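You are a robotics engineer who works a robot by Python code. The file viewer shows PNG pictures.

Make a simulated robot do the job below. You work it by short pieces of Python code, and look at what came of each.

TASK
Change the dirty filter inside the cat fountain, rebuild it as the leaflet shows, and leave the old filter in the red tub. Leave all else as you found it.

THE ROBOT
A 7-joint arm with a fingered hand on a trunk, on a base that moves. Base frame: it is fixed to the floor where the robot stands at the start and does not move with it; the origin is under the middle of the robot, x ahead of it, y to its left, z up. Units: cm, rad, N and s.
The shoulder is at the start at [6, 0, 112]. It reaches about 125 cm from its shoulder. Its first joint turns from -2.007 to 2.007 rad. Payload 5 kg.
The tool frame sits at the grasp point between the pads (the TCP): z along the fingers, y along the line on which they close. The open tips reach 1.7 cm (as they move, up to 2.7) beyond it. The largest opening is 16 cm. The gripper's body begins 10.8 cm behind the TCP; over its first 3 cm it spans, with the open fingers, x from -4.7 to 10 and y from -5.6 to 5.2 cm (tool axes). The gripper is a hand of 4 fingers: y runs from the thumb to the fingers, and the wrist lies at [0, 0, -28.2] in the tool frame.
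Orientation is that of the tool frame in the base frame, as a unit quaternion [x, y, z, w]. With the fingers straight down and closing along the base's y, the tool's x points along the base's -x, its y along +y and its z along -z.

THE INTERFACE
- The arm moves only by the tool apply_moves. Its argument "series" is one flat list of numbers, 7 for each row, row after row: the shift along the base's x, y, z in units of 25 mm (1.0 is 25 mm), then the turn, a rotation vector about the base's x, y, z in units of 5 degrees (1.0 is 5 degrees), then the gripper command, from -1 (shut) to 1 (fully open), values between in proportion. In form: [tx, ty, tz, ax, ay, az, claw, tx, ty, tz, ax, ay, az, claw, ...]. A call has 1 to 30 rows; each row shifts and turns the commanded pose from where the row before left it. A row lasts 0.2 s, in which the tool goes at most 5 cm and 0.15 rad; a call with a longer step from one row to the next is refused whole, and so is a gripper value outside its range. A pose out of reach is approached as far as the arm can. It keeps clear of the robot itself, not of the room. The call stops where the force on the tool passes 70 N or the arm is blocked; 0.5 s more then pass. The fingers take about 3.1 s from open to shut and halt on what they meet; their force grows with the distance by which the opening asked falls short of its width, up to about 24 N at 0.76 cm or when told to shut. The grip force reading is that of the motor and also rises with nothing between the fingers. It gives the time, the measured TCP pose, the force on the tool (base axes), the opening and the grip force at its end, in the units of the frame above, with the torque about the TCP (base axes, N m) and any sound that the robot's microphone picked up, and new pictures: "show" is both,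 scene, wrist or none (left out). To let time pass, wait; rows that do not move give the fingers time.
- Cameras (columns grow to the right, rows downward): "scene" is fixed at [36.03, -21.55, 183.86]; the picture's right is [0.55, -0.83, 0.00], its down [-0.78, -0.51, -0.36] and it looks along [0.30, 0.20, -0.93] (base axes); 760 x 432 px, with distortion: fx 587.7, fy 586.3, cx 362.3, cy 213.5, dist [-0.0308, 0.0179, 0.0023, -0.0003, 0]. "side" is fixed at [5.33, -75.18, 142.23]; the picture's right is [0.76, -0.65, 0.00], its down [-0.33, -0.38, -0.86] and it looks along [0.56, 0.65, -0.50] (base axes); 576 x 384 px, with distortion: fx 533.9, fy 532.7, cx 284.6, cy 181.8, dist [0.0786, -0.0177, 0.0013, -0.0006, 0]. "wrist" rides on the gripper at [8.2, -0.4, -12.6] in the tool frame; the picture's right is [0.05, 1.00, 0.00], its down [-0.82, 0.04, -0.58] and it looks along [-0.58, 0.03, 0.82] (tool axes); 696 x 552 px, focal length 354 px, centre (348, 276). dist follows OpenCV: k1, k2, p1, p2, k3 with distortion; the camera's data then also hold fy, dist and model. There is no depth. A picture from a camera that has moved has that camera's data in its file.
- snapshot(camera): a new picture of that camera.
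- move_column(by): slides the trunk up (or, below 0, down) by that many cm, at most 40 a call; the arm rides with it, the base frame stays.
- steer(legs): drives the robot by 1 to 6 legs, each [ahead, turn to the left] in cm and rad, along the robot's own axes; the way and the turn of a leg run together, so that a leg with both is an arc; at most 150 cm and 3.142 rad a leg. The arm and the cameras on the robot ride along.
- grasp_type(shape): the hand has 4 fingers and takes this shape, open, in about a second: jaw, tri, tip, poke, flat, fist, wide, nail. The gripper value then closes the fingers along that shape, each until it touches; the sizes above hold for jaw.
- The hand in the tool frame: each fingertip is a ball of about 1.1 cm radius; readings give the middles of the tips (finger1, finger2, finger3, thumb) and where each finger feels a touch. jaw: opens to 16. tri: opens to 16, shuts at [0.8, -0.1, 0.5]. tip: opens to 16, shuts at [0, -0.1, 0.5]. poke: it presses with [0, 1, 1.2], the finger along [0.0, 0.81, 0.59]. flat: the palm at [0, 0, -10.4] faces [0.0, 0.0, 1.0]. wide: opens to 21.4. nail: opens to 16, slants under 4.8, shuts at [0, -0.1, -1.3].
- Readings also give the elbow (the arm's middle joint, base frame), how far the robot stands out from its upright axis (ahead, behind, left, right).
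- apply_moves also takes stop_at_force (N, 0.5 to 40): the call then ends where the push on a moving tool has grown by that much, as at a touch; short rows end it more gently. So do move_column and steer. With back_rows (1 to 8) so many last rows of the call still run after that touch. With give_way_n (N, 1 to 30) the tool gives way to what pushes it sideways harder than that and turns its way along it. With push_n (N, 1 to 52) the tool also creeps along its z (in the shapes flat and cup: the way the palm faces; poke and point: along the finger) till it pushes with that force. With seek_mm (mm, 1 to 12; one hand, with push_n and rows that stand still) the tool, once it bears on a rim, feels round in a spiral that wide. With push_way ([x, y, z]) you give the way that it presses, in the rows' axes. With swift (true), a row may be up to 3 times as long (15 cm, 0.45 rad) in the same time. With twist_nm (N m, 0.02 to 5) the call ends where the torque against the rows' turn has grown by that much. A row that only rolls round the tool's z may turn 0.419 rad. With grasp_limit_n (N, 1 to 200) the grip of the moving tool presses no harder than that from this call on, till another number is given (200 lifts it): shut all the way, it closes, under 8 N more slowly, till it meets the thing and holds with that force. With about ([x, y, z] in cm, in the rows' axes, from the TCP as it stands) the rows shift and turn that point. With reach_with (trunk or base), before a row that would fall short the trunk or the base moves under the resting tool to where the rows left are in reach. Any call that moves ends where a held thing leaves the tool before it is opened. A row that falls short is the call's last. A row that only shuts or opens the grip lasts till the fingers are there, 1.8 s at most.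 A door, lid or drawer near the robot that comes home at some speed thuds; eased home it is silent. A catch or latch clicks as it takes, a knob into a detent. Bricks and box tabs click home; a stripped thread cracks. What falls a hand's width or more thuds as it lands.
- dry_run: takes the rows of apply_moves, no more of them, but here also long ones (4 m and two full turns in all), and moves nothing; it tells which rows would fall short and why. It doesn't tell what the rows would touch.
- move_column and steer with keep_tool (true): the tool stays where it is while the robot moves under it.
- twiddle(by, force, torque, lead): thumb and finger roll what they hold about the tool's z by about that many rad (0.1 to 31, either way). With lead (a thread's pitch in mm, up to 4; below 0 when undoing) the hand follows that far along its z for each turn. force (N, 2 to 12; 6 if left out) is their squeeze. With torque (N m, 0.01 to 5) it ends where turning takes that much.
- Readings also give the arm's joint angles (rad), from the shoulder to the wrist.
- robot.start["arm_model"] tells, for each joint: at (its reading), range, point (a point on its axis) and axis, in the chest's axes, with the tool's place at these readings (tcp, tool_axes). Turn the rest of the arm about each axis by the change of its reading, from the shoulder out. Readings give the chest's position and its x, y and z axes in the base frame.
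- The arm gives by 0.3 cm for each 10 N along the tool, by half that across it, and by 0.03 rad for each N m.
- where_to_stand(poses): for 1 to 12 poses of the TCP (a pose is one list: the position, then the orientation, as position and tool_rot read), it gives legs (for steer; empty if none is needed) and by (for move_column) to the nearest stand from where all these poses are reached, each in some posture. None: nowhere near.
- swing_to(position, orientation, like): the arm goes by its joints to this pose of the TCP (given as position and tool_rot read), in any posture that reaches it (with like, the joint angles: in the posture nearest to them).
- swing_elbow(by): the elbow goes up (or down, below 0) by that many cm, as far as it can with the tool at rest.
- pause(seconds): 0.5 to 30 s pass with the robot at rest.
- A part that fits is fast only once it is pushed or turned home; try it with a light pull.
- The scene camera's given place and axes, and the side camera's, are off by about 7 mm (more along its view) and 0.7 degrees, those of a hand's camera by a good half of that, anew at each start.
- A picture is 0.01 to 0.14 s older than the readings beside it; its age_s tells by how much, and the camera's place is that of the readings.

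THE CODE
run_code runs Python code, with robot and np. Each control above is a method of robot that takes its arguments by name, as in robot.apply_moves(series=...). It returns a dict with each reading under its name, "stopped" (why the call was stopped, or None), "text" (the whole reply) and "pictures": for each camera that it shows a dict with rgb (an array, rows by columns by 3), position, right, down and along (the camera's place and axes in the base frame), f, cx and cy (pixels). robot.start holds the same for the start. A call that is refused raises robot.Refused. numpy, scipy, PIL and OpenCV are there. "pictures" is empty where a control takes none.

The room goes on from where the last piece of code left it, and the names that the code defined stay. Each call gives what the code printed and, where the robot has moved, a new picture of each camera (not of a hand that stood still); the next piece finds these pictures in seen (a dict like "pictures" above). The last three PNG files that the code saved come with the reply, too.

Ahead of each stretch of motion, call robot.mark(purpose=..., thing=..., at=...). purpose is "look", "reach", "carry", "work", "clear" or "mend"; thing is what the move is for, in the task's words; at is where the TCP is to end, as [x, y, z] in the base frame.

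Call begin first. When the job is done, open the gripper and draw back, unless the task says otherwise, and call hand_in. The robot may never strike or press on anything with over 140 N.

Request:
begin()

```text
The code runs in /workdir/runs/start0.
t: 0.0
position: [48.93, -52.89, 99.76]
tool_rot: [0.0, 1.0, 0.0, 0.0]
wrist_force: [-0.6, 0.8, -0.4]
torque: [-0.03, 0.01, -0.01]
finger_gap: 16.01
grasp_force: 0.1
shape: jaw
fingertips: [[3.07, 8.96, 0.67], [0.05, 9.02, 0.66], [-2.99, 9.0, 0.68], [-0.06, -9.3, 0.33]]
joint angles: [1.178, 0.562, 0.394, 1.7, -0.258, 0.93, -2.255]
elbow: [19.04, -27.07, 151.81]
trunk travel left (down, up): [-47.5, 51.5]
robot x, y, heading: [-0.17, -0.44, -0.0]
stands out: [55.7, 31.0, 35.0, 63.7]
chest position: [-0.12, 0.06, 111.91]
chest axes: [[1.0, 0.0, -0.0001], [0.0, 1.0, 0.0002], [0.0001, -0.0002, 1.0]]
at 0 s; pictures: scene, wrist, side
```

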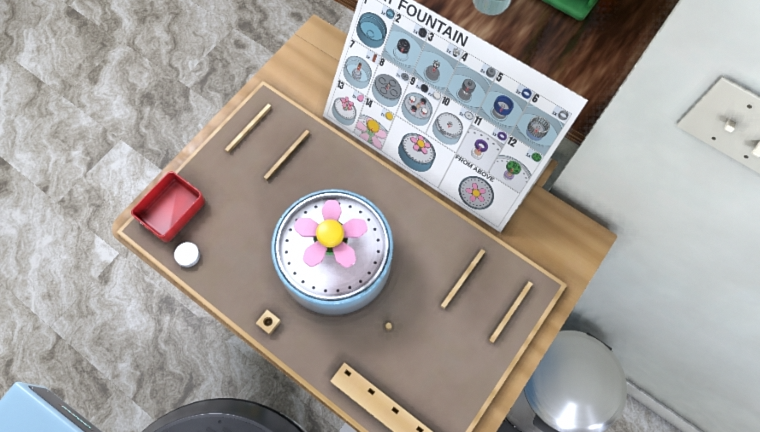

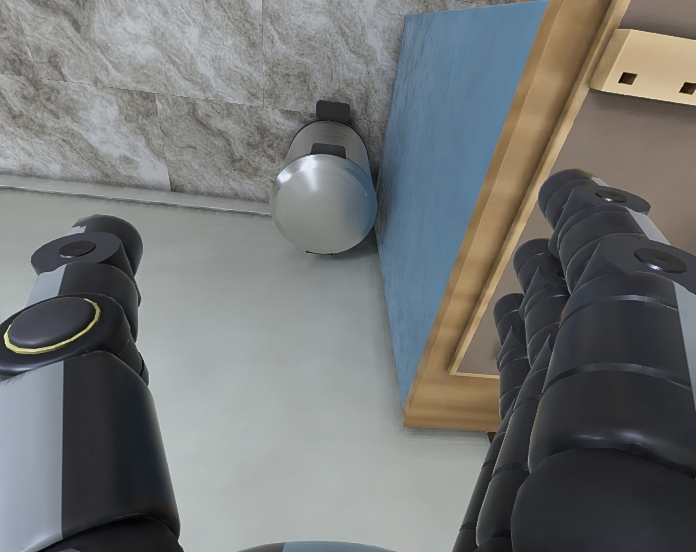

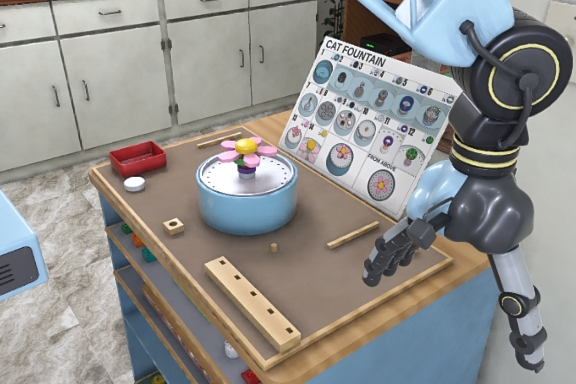

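```python
from PIL import Image
import cv2, os
print(robot.start.keys())
P=robot.start['pictures']
for k,v in P.items():
    print(k,{a:(b if a!='rgb' else b.shape) for a,b in v.items()})
def crop(rgb,box,s,name):
    im=Image.fromarray(rgb).crop(box); im=im.resize((int(im.width*s),int(im.height*s)),Image.LANCZOS); im.save(name)
crop(P['scene']['rgb'],(310,0,600,240),5,'a.png')
crop(P['side']['rgb'],(270,25,470,230),6,'b.png')
crop(P['scene']['rgb'],(110,80,460,432),3.5,'c.png')
print(robot.start['arm_model'])
```

```text
dict_keys(['stopped', 'text', 't', 'position', 'tool_rot', 'wrist_force', 'torque', 'finger_gap', 'grasp_force', 'shape', 'fingertips', 'joint angles', 'elbow', 'trunk travel left (down, up)', 'robot x, y, heading', 'stands out', 'chest position', 'chest axes', 'pictures', 'arm_model'])
scene {'position': array([ 36.03, -21.55, 183.86]), 'right': array([ 0.5508, -0.8347,  0.    ]), 'down': array([-0.7778, -0.5132, -0.3629]), 'along': array([ 0.3029,  0.1999, -0.9318]), 'f': 587.7, 'cx': 362.3, 'cy': 213.5, 'fy': 586.3, 'dist': array([-0.0308,  0.0179,  0.0023, -0.0003,  0.    ]), 'model': 'radial', 'age_s': 0.082, 'rgb': (432, 760, 3)}
wrist {'position': array([ 40.64, -53.24, 112.25]), 'right': array([-5.300e-02,  9.986e-01,  6.000e-04]), 'down': array([0.8152, 0.0429, 0.5777]), 'along': array([ 0.5768,  0.031 , -0.8163]), 'f': 354.4, 'cx': 348.0, 'cy': 276.0, 'age_s': 0.097, 'rgb': (552, 696, 3)}
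side {'position': array([  5.33, -75.18, 142.23]), 'right': array([ 0.7576, -0.6527,  0.    ]), 'down': array([-0.3293, -0.3823, -0.8634]), 'along': array([ 0.5635,  0.6541, -0.5045]), 'f': 533.9, 'cx': 284.6, 'cy': 181.8, 'fy': 532.7, 'dist': array([ 0.0786, -0.0177,  0.0013, -0.0006,  0.    ]), 'model': 'radial', 'age_s': 0.088, 'rgb': (384, 576, 3)}
{'at': [1.1788, 0.56235, 0.39427, 1.70047, -0.25848, 0.93044, -2.25444], 'range': [[-1.95477, 1.95477], [-0.31416, 2.70526], [-2.56563, 2.56563], [0.03491, 2.56563], [-2.86234, 2.86234], [-2.00713, 2.00713], [-3.00197, 3.00197]], 'point': [[5.99, 0.02, -9.99], [5.99, 0.02, 0.01], [9.04, -7.36, 12.68], [18.98, -27.05, 40.12], [29.39, -36.96, 34.66], [48.87, -52.83, 15.95], [48.87, -52.84, 8.95]], 'axis': [[0.0001, -0.0002, -1.0], [0.9241, 0.3821, 0.0], [0.2037, -0.4926, 0.8461], [0.7291, 0.6531, 0.2047], [0.6217, -0.5067, -0.5973], [0.6316, 0.7753, -0.0003], [0.0, -0.0003, -1.0]], 'slides': [False, False, False, False, False, False, False], 'tcp': [48.87, -52.84, -12.23], 'tool_axes': [[-1.0, 0.0, 0.0], [0.0, 1.0, -0.0003], [0.0, -0.0003, -1.0]]}
at 0 s; pictures: a.png, b.png, c.png
```

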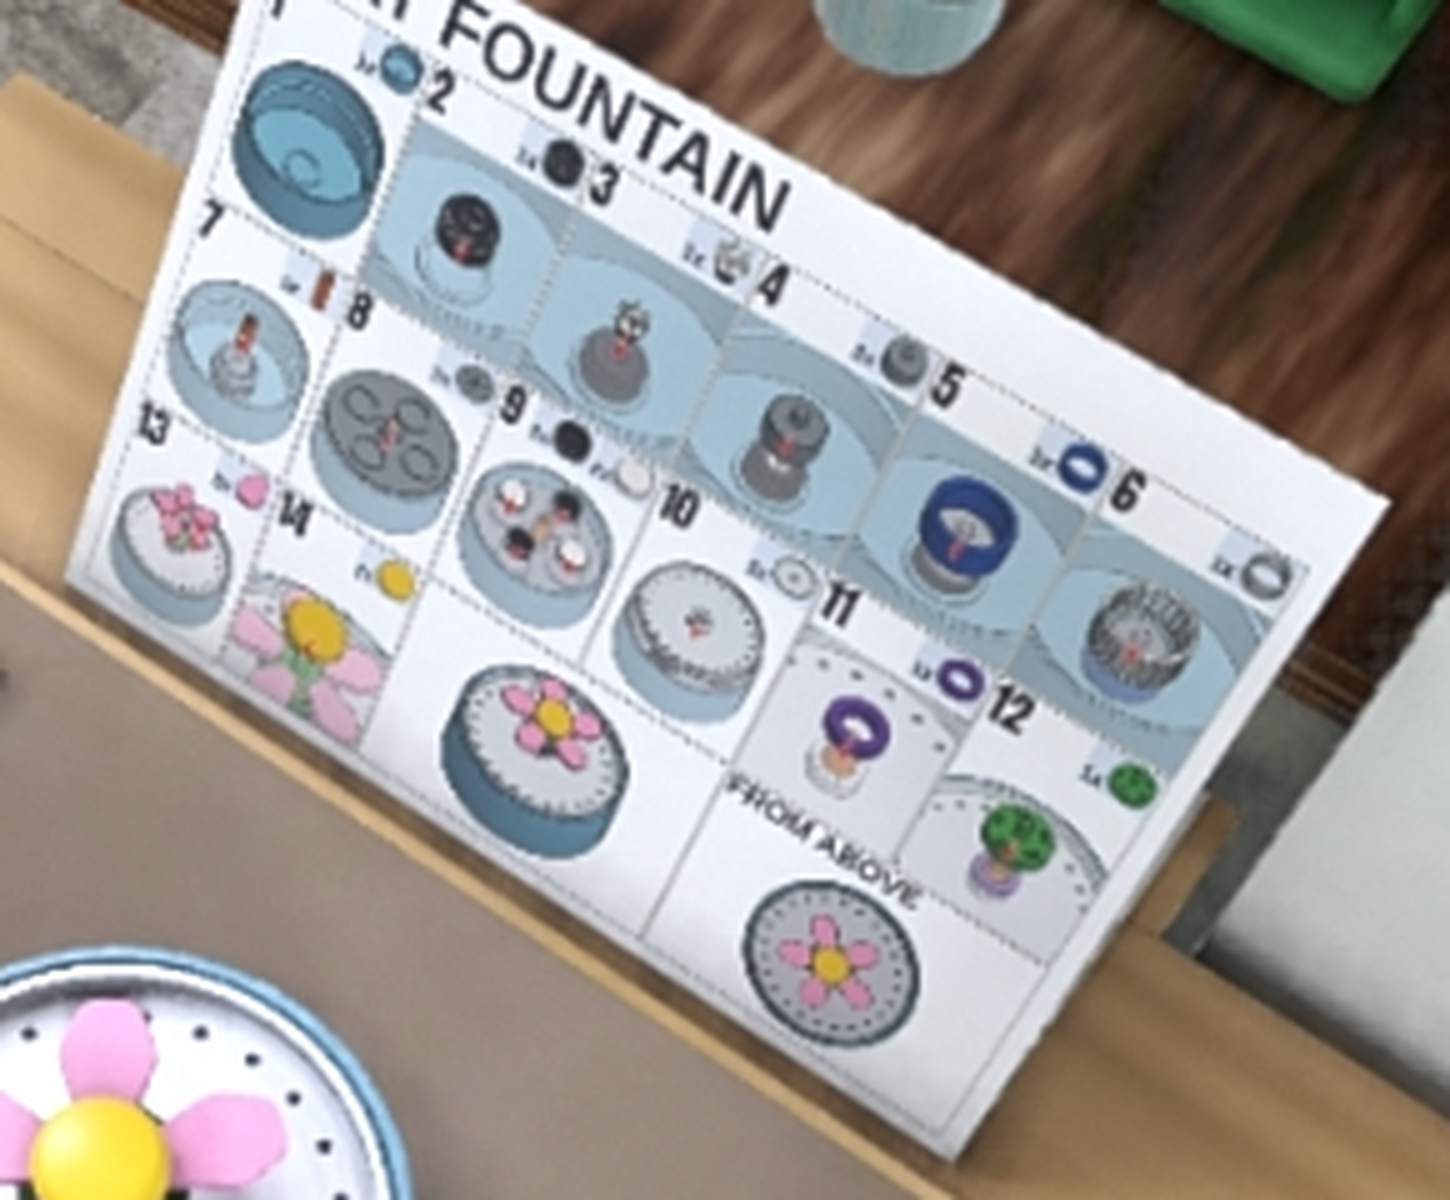

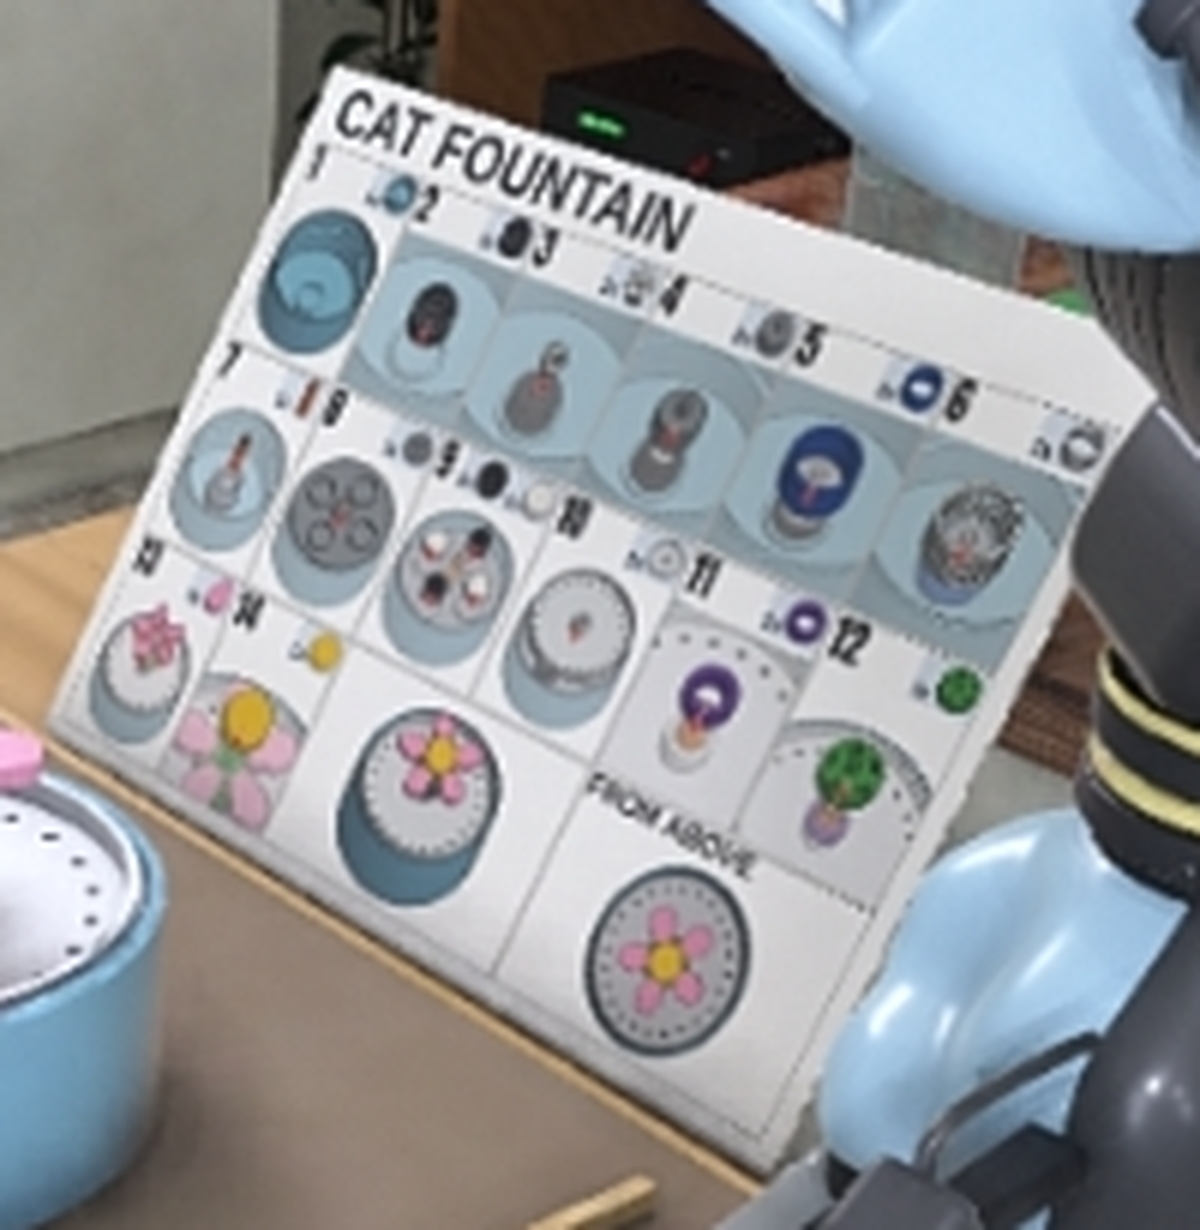

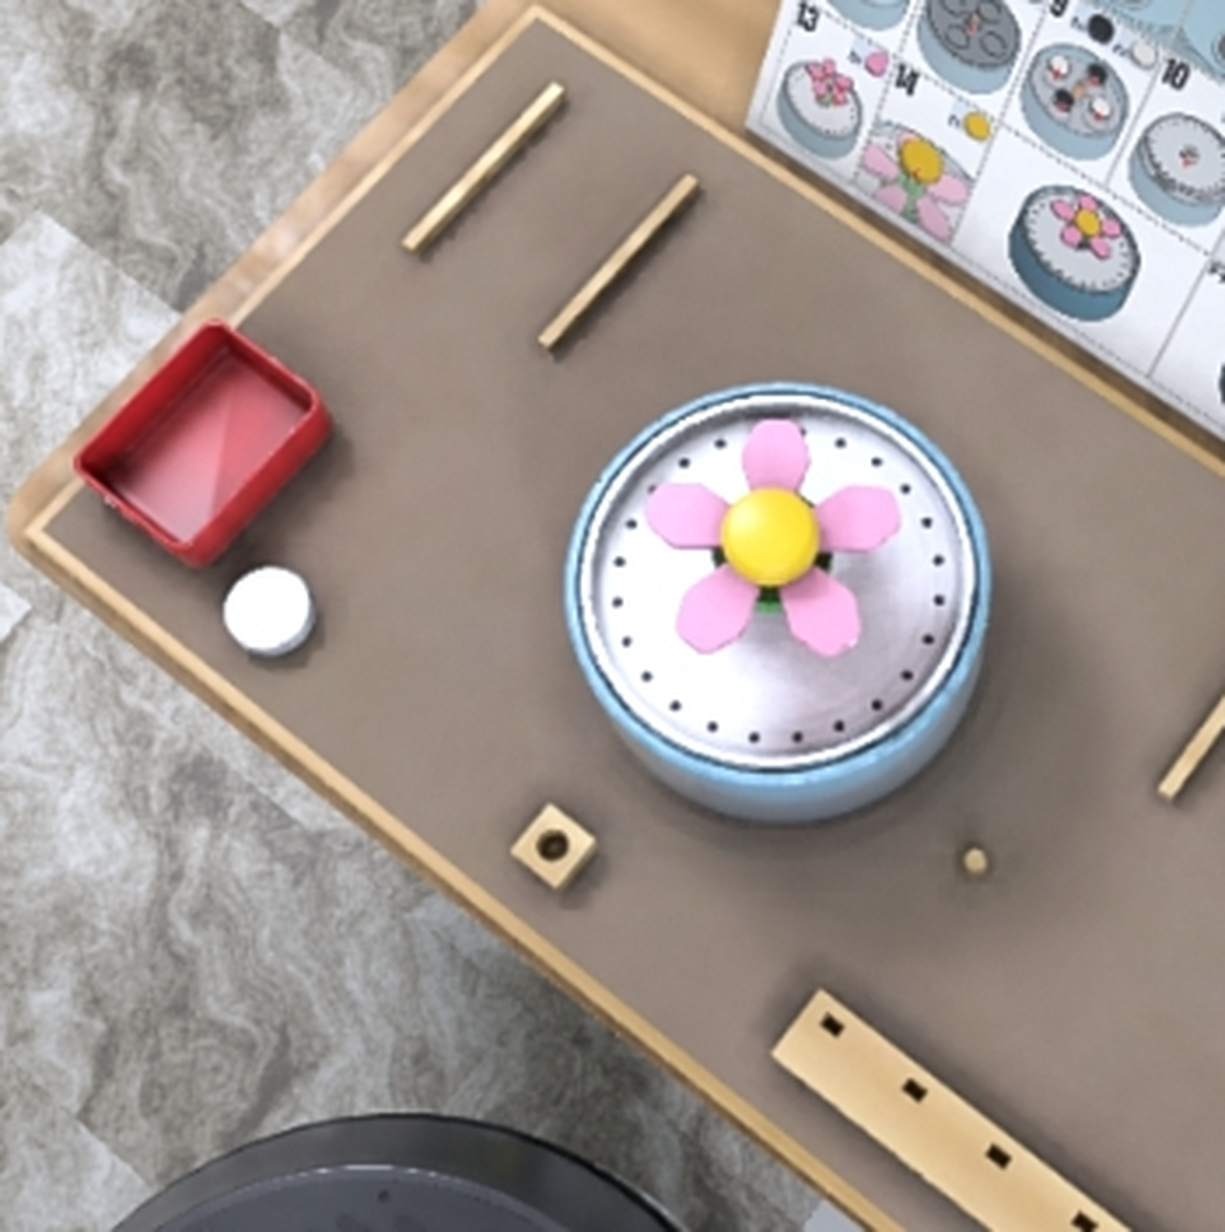

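```python
from scipy.spatial.transform import Rotation as R
def avg(cam,n=6):
    acc=None
    for i in range(n):
        r=robot.snapshot(camera=cam)
        p=r['pictures'][cam] if 'pictures' in r else r
        acc=p['rgb'].astype(float) if acc is None else acc+p['rgb']
    p=dict(p); p['rgb']=(acc/n).round().astype(np.uint8); return p
def K(p): return np.array([[p['f'],0,p['cx']],[0,p.get('fy',p['f']),p['cy']],[0,0,1.]])
def Rm(p): return np.array([p['right'],p['down'],p['along']])
def D(p): return np.array(p.get('dist',np.zeros(5)),float)
def ray(p,uv):
    x=cv2.undistortPoints(np.array([[uv]],float),K(p),D(p))[0,0]
    d=Rm(p).T@np.array([x[0],x[1],1.]); return np.array(p['position'],float),d/np.linalg.norm(d)
def proj(p,X):
    X=np.atleast_2d(np.array(X,float)); c=(X-p['position'])@Rm(p).T
    uv,_=cv2.projectPoints(c,np.zeros(3),np.zeros(3),K(p),D(p)); return uv[:,0]
def onz(p,uv,z):
    o,d=ray(p,uv); return o+d*(z-o[2])/d[2]
def tri(*pairs):
    A=np.zeros((3,3));b=np.zeros(3);rs=[]
    for p,uv in pairs:
        o,d=ray(p,uv);M=np.eye(3)-np.outer(d,d);A+=M;b+=M@o;rs.append((o,M))
    X=np.linalg.solve(A,b); return X,[round(float(np.linalg.norm(M@(X-o))),2) for o,M in rs]
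def gcrop(p,box,s,name,step=10,pts=None):
    rgb=p['rgb'] if isinstance(p,dict) else p
    im=Image.fromarray(rgb).crop(box); im=np.array(im.resize((int(im.width*s),int(im.height*s)),Image.BICUBIC))
    if step:
      for x in range((box[0]//step+1)*step,box[2],step):
        X=int((x-box[0]+.5)*s); cv2.line(im,(X,0),(X,8),(255,255,0),1); cv2.putText(im,str(x),(X-12,20),0,.38,(255,255,0),1)
      for y in range((box[1]//step+1)*step,box[3],step):
        Y=int((y-box[1]+.5)*s); cv2.line(im,(0,Y),(8,Y),(255,255,0),1); cv2.putText(im,str(y),(10,Y+4),0,.38,(255,255,0),1)
    if pts is not None:
        for u,v in pts: cv2.circle(im,(int((u-box[0]+.5)*s),int((v-box[1]+.5)*s)),1,(0,255,0),-1)
    Image.fromarray(im).save(name)
np.set_printoptions(precision=2,suppress=True)
S0=avg('scene');D0=avg('side');W0=avg('wrist',3)
gcrop(D0,(185,120,310,240),9,'a.png')
gcrop(S0,(265,180,400,320),8,'b.png')
gcrop(D0,(80,110,400,380),4,'c.png',20)
```

```text
at 0 s; pictures: a.png, b.png, c.png
```

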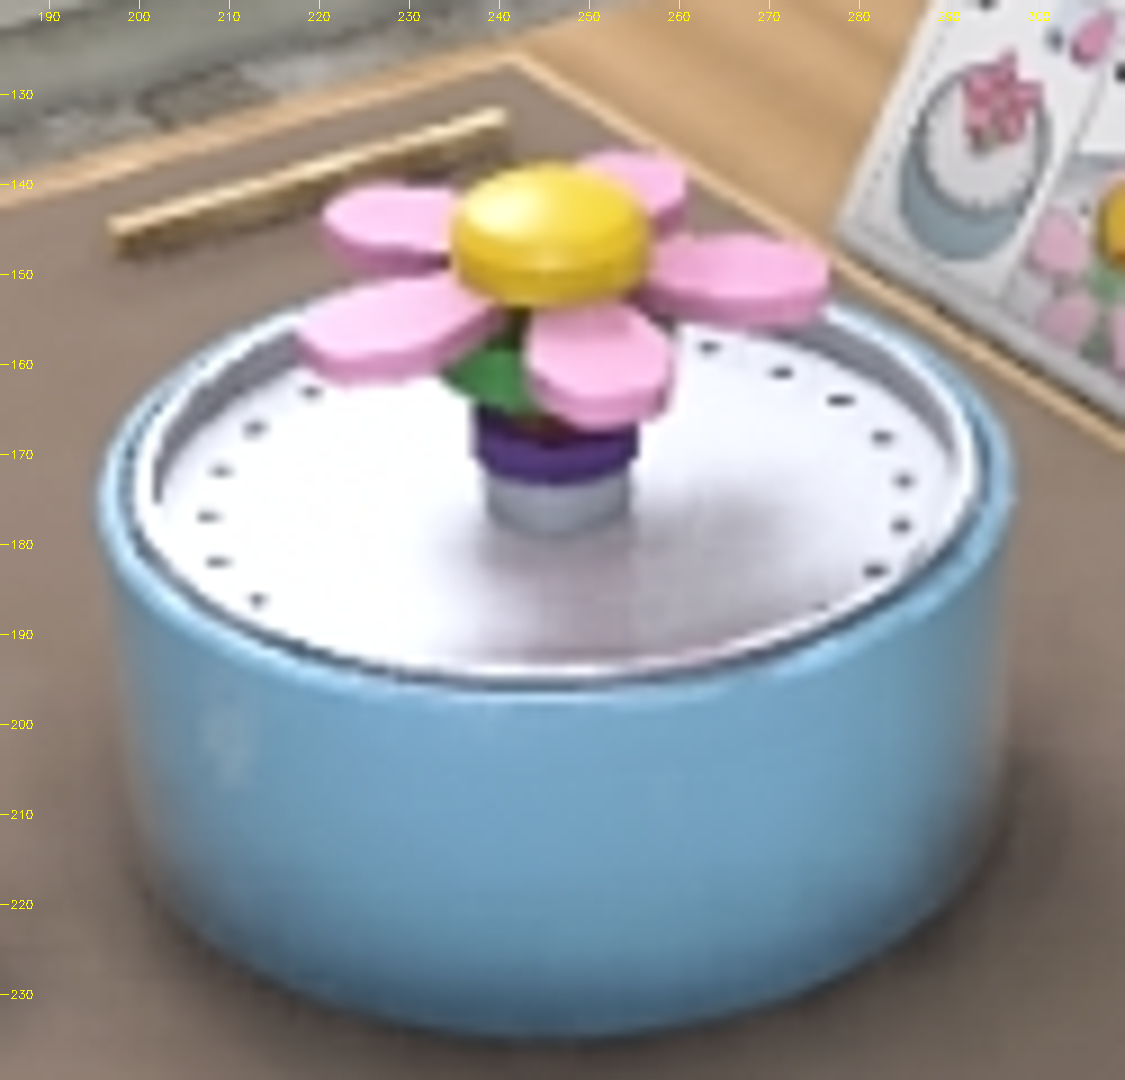

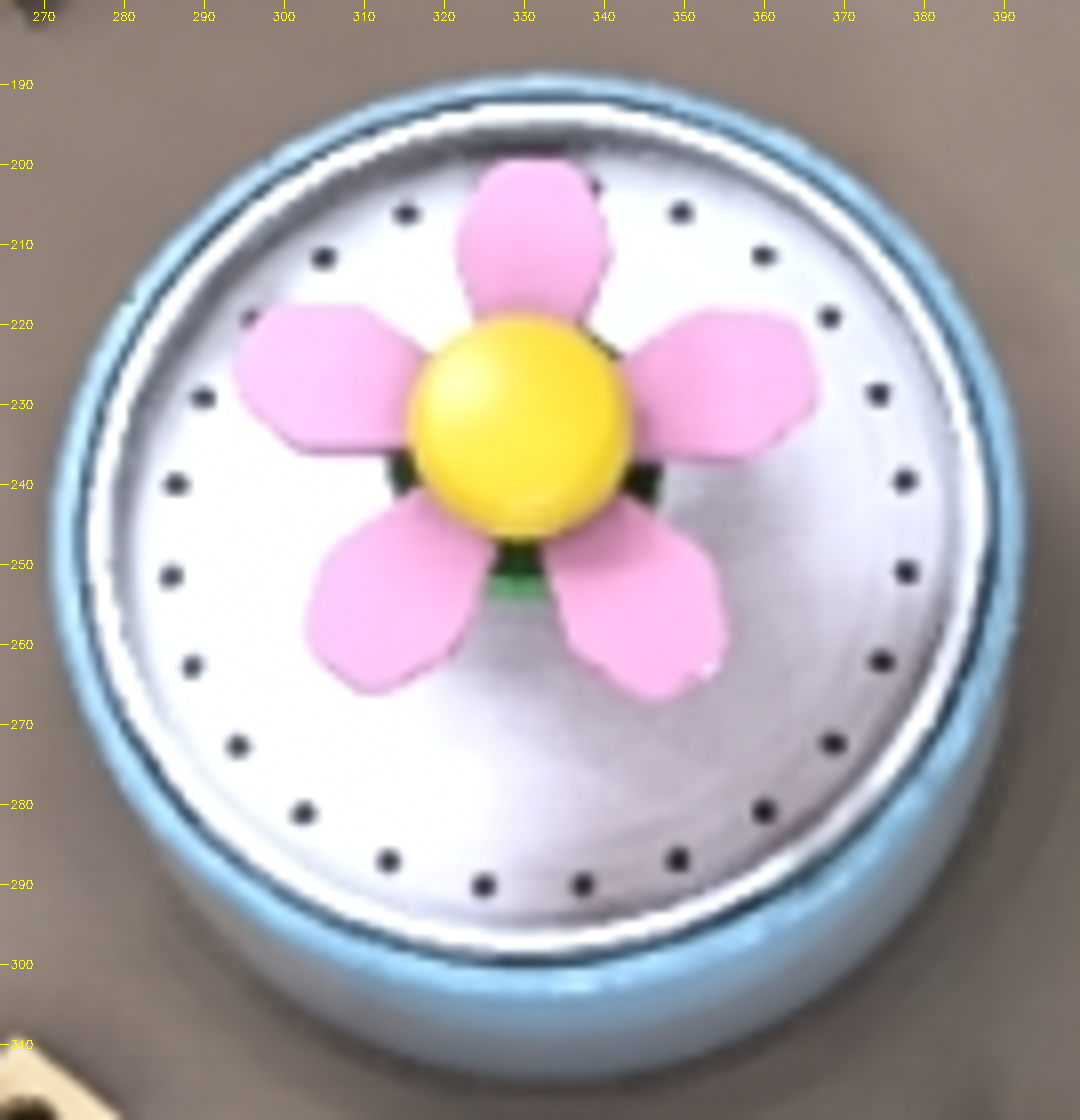

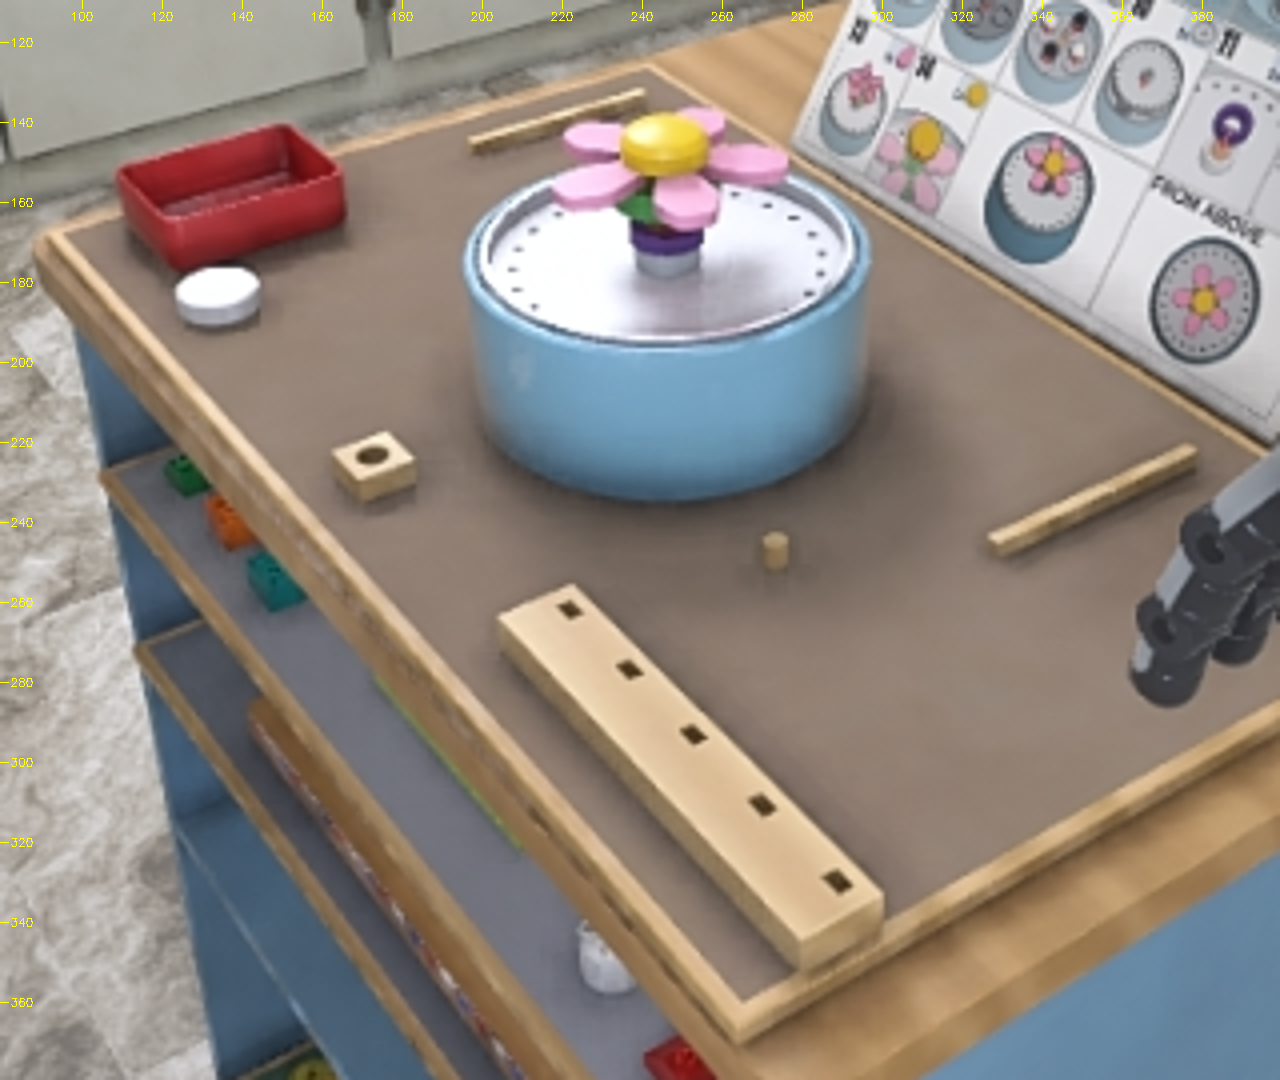

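```python
pairs={'capTop':((329.5,231.5),(245.5,143)),
'block':((267.7,321.2),(172.7,223.3)),
'peg':((388.2,325.2),(273.2,243.8)),
'h1':((347.5,372.6),(222,261.7)),
'h2':((371.1,391),(237,276.6)),
'h3':((395,410),(252.7,293)),
'puck':((186.3,253.6),(133.7,181.2)),
'railA0':((226.8,149.5),(197.5,144.7)),
'railA1':((269,105),(240,132.5)),
'railC0':((442.8,306),(327.5,244.2)),
'railC1':((483,250),(377.5,221.5)),
'cornerFL':((117.5,232.5),(91.5,168.5)),
'cornerBL':((263.5,82),(242,126.5)),
}
for k,(a,b) in pairs.items(): print(k,*tri((S0,a),(D0,b)))
gcrop(S0,(320,230,580,432),5,'a.png',20)
gcrop(S0,(105,70,325,345),4.5,'b.png',20)
# rectify leaflet
src=np.float32([[323,116],[500,232],[587.5,100],[365,-14]])
Hm=cv2.getPerspectiveTransform(src,np.float32([[0,1100],[1500,1100],[1500,0],[0,0]]))
Image.fromarray(cv2.warpPerspective(S0['rgb'],Hm,(1500,1100),flags=cv2.INTER_CUBIC)).save('c.png')
```

```text
capTop [59.21 -0.56 97.18] [0.42, 0.42]
block [43.5   2.19 84.28] [0.42, 0.42]
peg [ 54.05 -15.16  84.11] [0.22, 0.22]
h1 [ 43.78 -13.84  84.64] [0.29, 0.29]
h2 [ 43.44 -18.65  84.66] [0.25, 0.25]
h3 [ 43.04 -23.43  84.65] [0.2, 0.2]
puck [45.26 21.39 84.4 ] [0.51, 0.51]
railA0 [65.75 28.54 83.8 ] [0.54, 0.54]
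railA1 [78.22 27.86 83.53] [0.51, 0.51]
railC0 [ 62.03 -21.14  83.54] [0.08, 0.08]
railC1 [ 74.86 -21.97  83.21] [0.06, 0.06]
cornerFL [41.62 35.01 83.14] [0.59, 0.59]
cornerBL [82.46 32.7  82.31] [0.48, 0.48]
at 0 s; pictures: a.png, b.png, c.png
```

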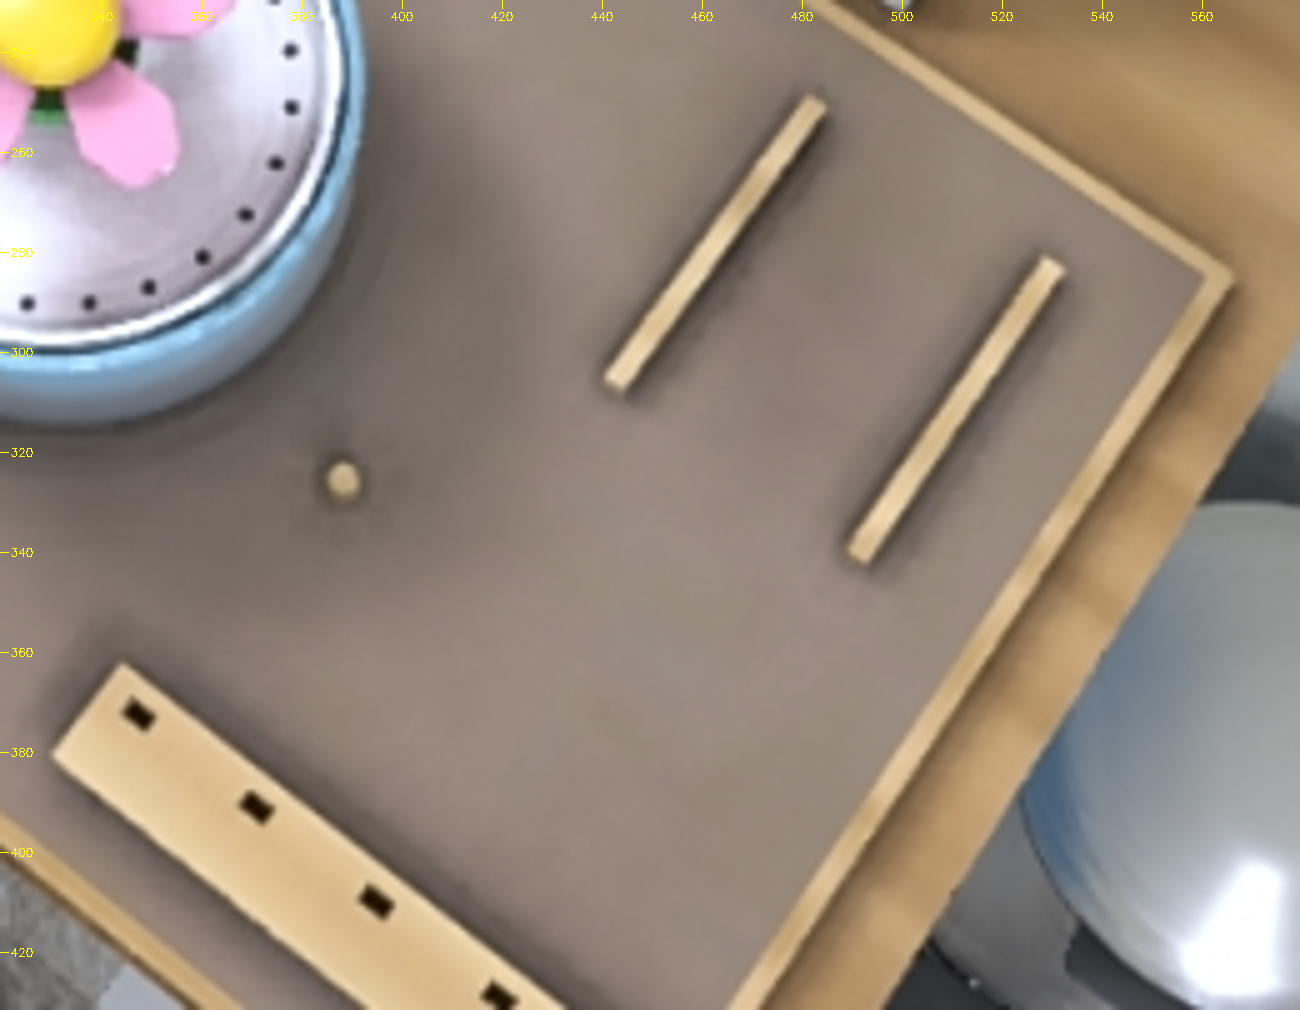

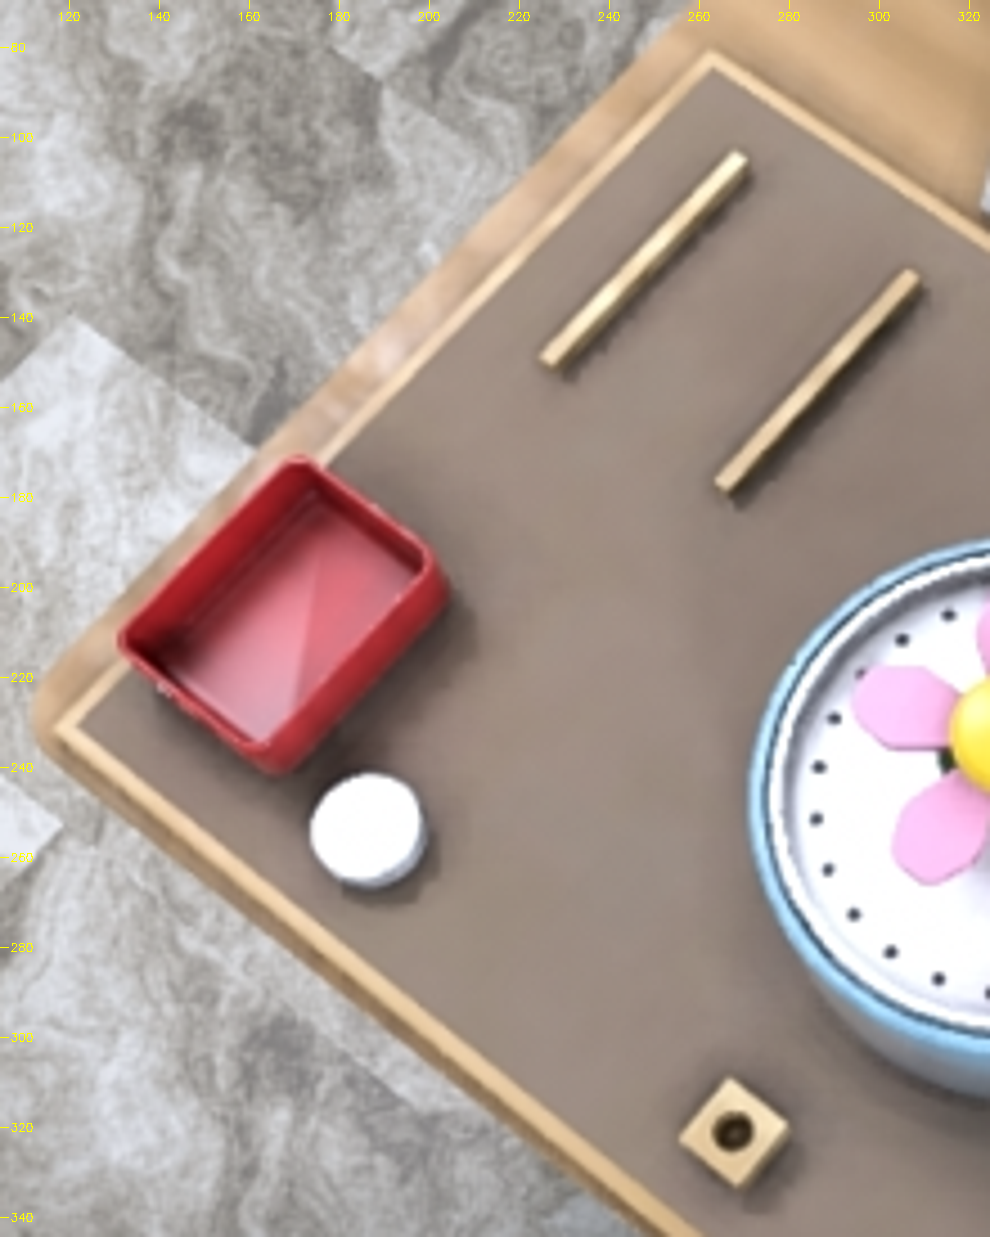

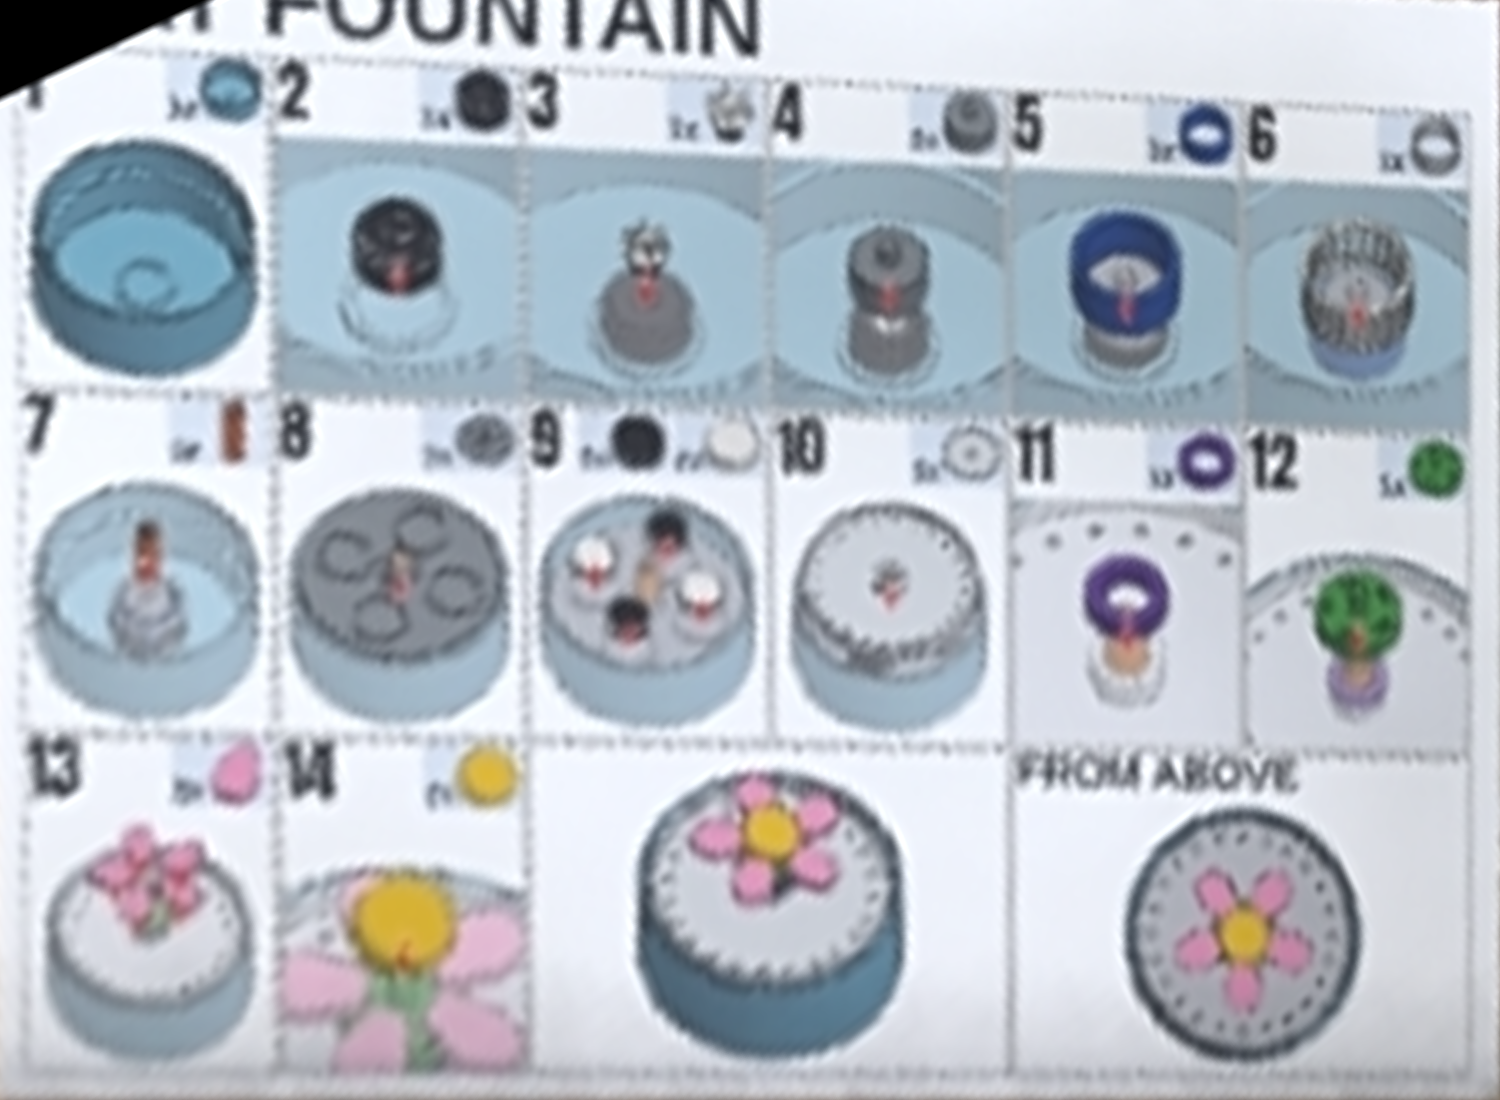

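```python
from scipy.interpolate import PchipInterpolator
Q0=R.from_quat([0,1,0,0])
def ori(yaw): return R.from_euler('z',yaw,degrees=True)*Q0
st={'r':robot.start,'g':1.0}
LOG=[]
def G(gap): return float(np.clip(gap/8-1,-1,1))
def rep(r):
    st['r']=r
    Rr=R.from_quat(r['tool_rot']); e=(Rr*Q0.inv()).as_rotvec(degrees=True)
    print('t',r['t'],'pos',r['position'],'rot',e,'F',r['wrist_force'],'T',r['torque'],'gap',r['finger_gap'],'gf',r['grasp_force'],'stop',r['stopped'])
    for l in r['text'].split('\n'):
        if not l.startswith(('t:','position','tool_rot','wrist_force','torque','finger_gap','grasp_force','shape','elbow','trunk travel','robot x','stands out','chest','joint angles')): print('   ',l)
    return r
def cur():
    r=st['r']; return np.array(r['position'],float),R.from_quat(r['tool_rot'])
def rows(wps,Rt=None,g=None,v=3.5,w=0.11,rspan=(0,1),gspan=(0,1),n=None,rv=None,rnd=3.0):
    p0,R0=cur(); P=np.array([p0]+[np.array(x,float) for x in wps])
    # polyline with rounded corners
    pts=[P[0]]
    for i in range(1,len(P)-1):
        a,b,c=P[i-1],P[i],P[i+1]; la,lc=np.linalg.norm(a-b),np.linalg.norm(c-b)
        d=min(rnd,la*.5,lc*.5); A=b+(a-b)/la*d; C=b+(c-b)/lc*d
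        for t in np.linspace(0,1,9): pts.append((1-t)**2*A+2*t*(1-t)*b+t*t*C)
    pts.append(P[-1]); pts=np.array(pts)
    s=np.r_[0,np.cumsum(np.linalg.norm(np.diff(pts,axis=0),axis=1)+1e-9)]; L=s[-1]
    if rv is None: rv=np.zeros(3) if Rt is None else (Rt*R0.inv()).as_rotvec()
    def sm(x,a,b): 
        x=np.clip((x-a)/(b-a),0,1); e=.25
        return np.where(x<e,x*x/(2*e*(1-e)),np.where(x>1-e,1-(1-x)**2/(2*e*(1-e)),(x-e/2)/(1-e)))
    if n is None: n=int(max(2,np.ceil(L/v*1.34),np.ceil(np.linalg.norm(rv)/w*1.34/(rspan[1]-rspan[0]))))
    n=min(n,30)
    t=np.linspace(0,1,n+1); u=sm(t,0,1)*L
    X=np.stack([np.interp(u,s,pts[:,k]) for k in range(3)],1); ru=sm(t,*rspan)
    g0=st['g']; g1=g0 if g is None else g; gu=np.clip((t-gspan[0])/(gspan[1]-gspan[0]),0,1)
    out=[]
    for i in range(n):
        out+=list((X[i+1]-X[i])/2.5)+list(np.degrees(rv*(ru[i+1]-ru[i]))/5)+[g0+(g1-g0)*gu[i+1]]
    return [float(x) for x in out]
def do(series,**kw):
    r=robot.apply_moves(series=series,**kw); st['g']=series[-1]; return rep(r)
def go(wps,Rt=None,g=None,kw={},**k): return do(rows(wps,Rt,g,**k),**kw)
V={}
def look(name,cams=('wrist','scene','side'),n=3):
    V[name]={c:avg(c,n) for c in cams}; V[name]['r']=st['r']; return V[name]
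V['0']={'scene':S0,'side':D0,'wrist':W0,'r':robot.start}
robot.mark(purpose='reach',thing='yellow cap of the cat fountain',at=[59.2,-0.6,104])
rep(robot.grasp_type(shape='tip'))
go([[48.5,-42,106],[48,-26,107]],ori(0),G(7))
look('1'); print(st['r']['joint angles'])
```

```text
t 0.9 pos [48.93, -52.89, 99.76] rot [0. 0. 0.] F [-0.3, -0.3, 0.1] T [-0.01, 0.01, -0.01] gap 16.01 gf 0.1 stop None
    fingertips: [[2.93, 12.2, -1.25], [0.05, 9.02, 0.66], [-3.03, 12.2, -1.31], [-0.02, -9.32, 0.39]]
t 3.6 pos [47.97, -26.06, 106.98] rot [-0.11  0.    0.  ] F [-0.4, -0.9, -0.4] T [0.02, 0.01, 0.04] gap 7.22 gf 0.2 stop None
    fingertips: [[3.07, 12.13, -1.21], [0.02, 4.52, 0.57], [-2.95, 12.1, -1.23], [-0.04, -5.02, 0.55]]
    joints allow a turn about the tool's z of: [5.061, -1.047]
[1.03, 0.152, 0.515, 2.121, -0.098, 0.89, -2.03]
at 4 s; pictures: scene, wrist, side
```

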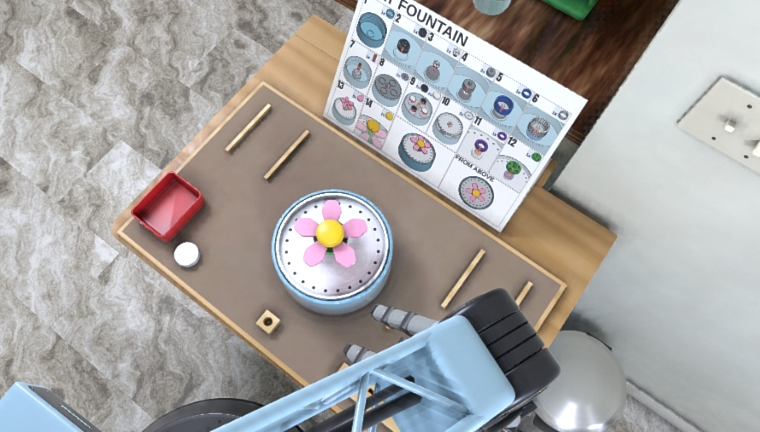

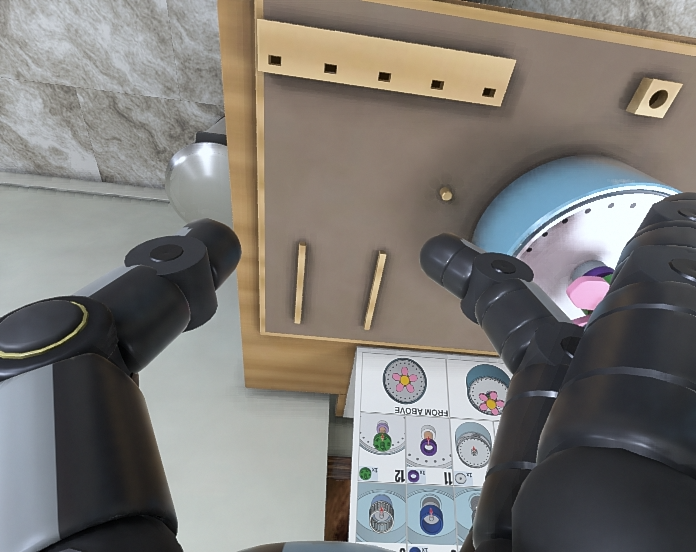

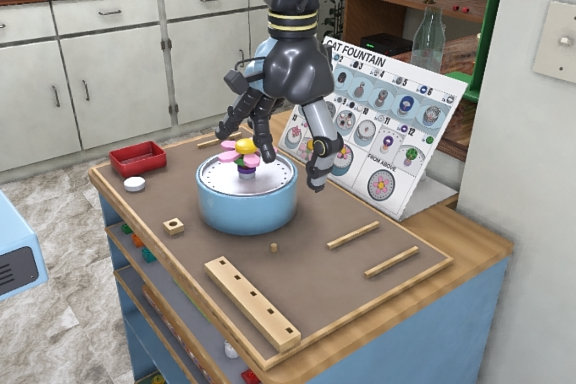

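```python
c=onz(S0,(329.8,233),96.3)
for uv in [(330.5,199),(366,225),(351,264),(307,263),(294.5,224)]:
    q=onz(S0,uv,96.0); d=q-onz(S0,(330,234),96.0); print(q,np.hypot(*d[:2]),np.degrees(np.arctan2(d[1],d[0])))
go([[53,-8,107],[58.5,-0.6,103.5]],ori(0),G(6.5),rnd=6)
look('2'); print(st['r']['joint angles'])
gcrop(V['2']['wrist'],(200,130,500,430),4,'a.png',20)
```

```text
[63.86  2.99 96.  ] 6.017888081527406 33.80211504876915
[63.27 -4.28 96.  ] 5.900733408494216 -41.653419026392555
[56.59 -5.88 96.  ] 5.974033269514146 -112.37270924983892
[52.96 -0.09 96.  ] 5.910531669107873 177.3723005561265
[57.14  5.33 96.  ] 5.939385749018911 106.86396069005102
t 6.3 pos [58.45, -0.7, 103.61] rot [0. 0. 0.] F [0.1, 0.5, 0.4] T [-0.01, 0.0, -0.01] gap 6.6 gf 0.0 stop None
    fingertips: [[3.02, 12.5, -1.52], [0.04, 4.44, 0.63], [-3.0, 12.55, -1.56], [0.03, -4.64, 0.41]]
    joints allow a turn about the tool's z of: [4.712, -2.443]
[0.613, 0.286, 0.691, 2.082, -0.243, 0.853, -1.351]
at 6 s; pictures: scene, wrist, side, a.png
```

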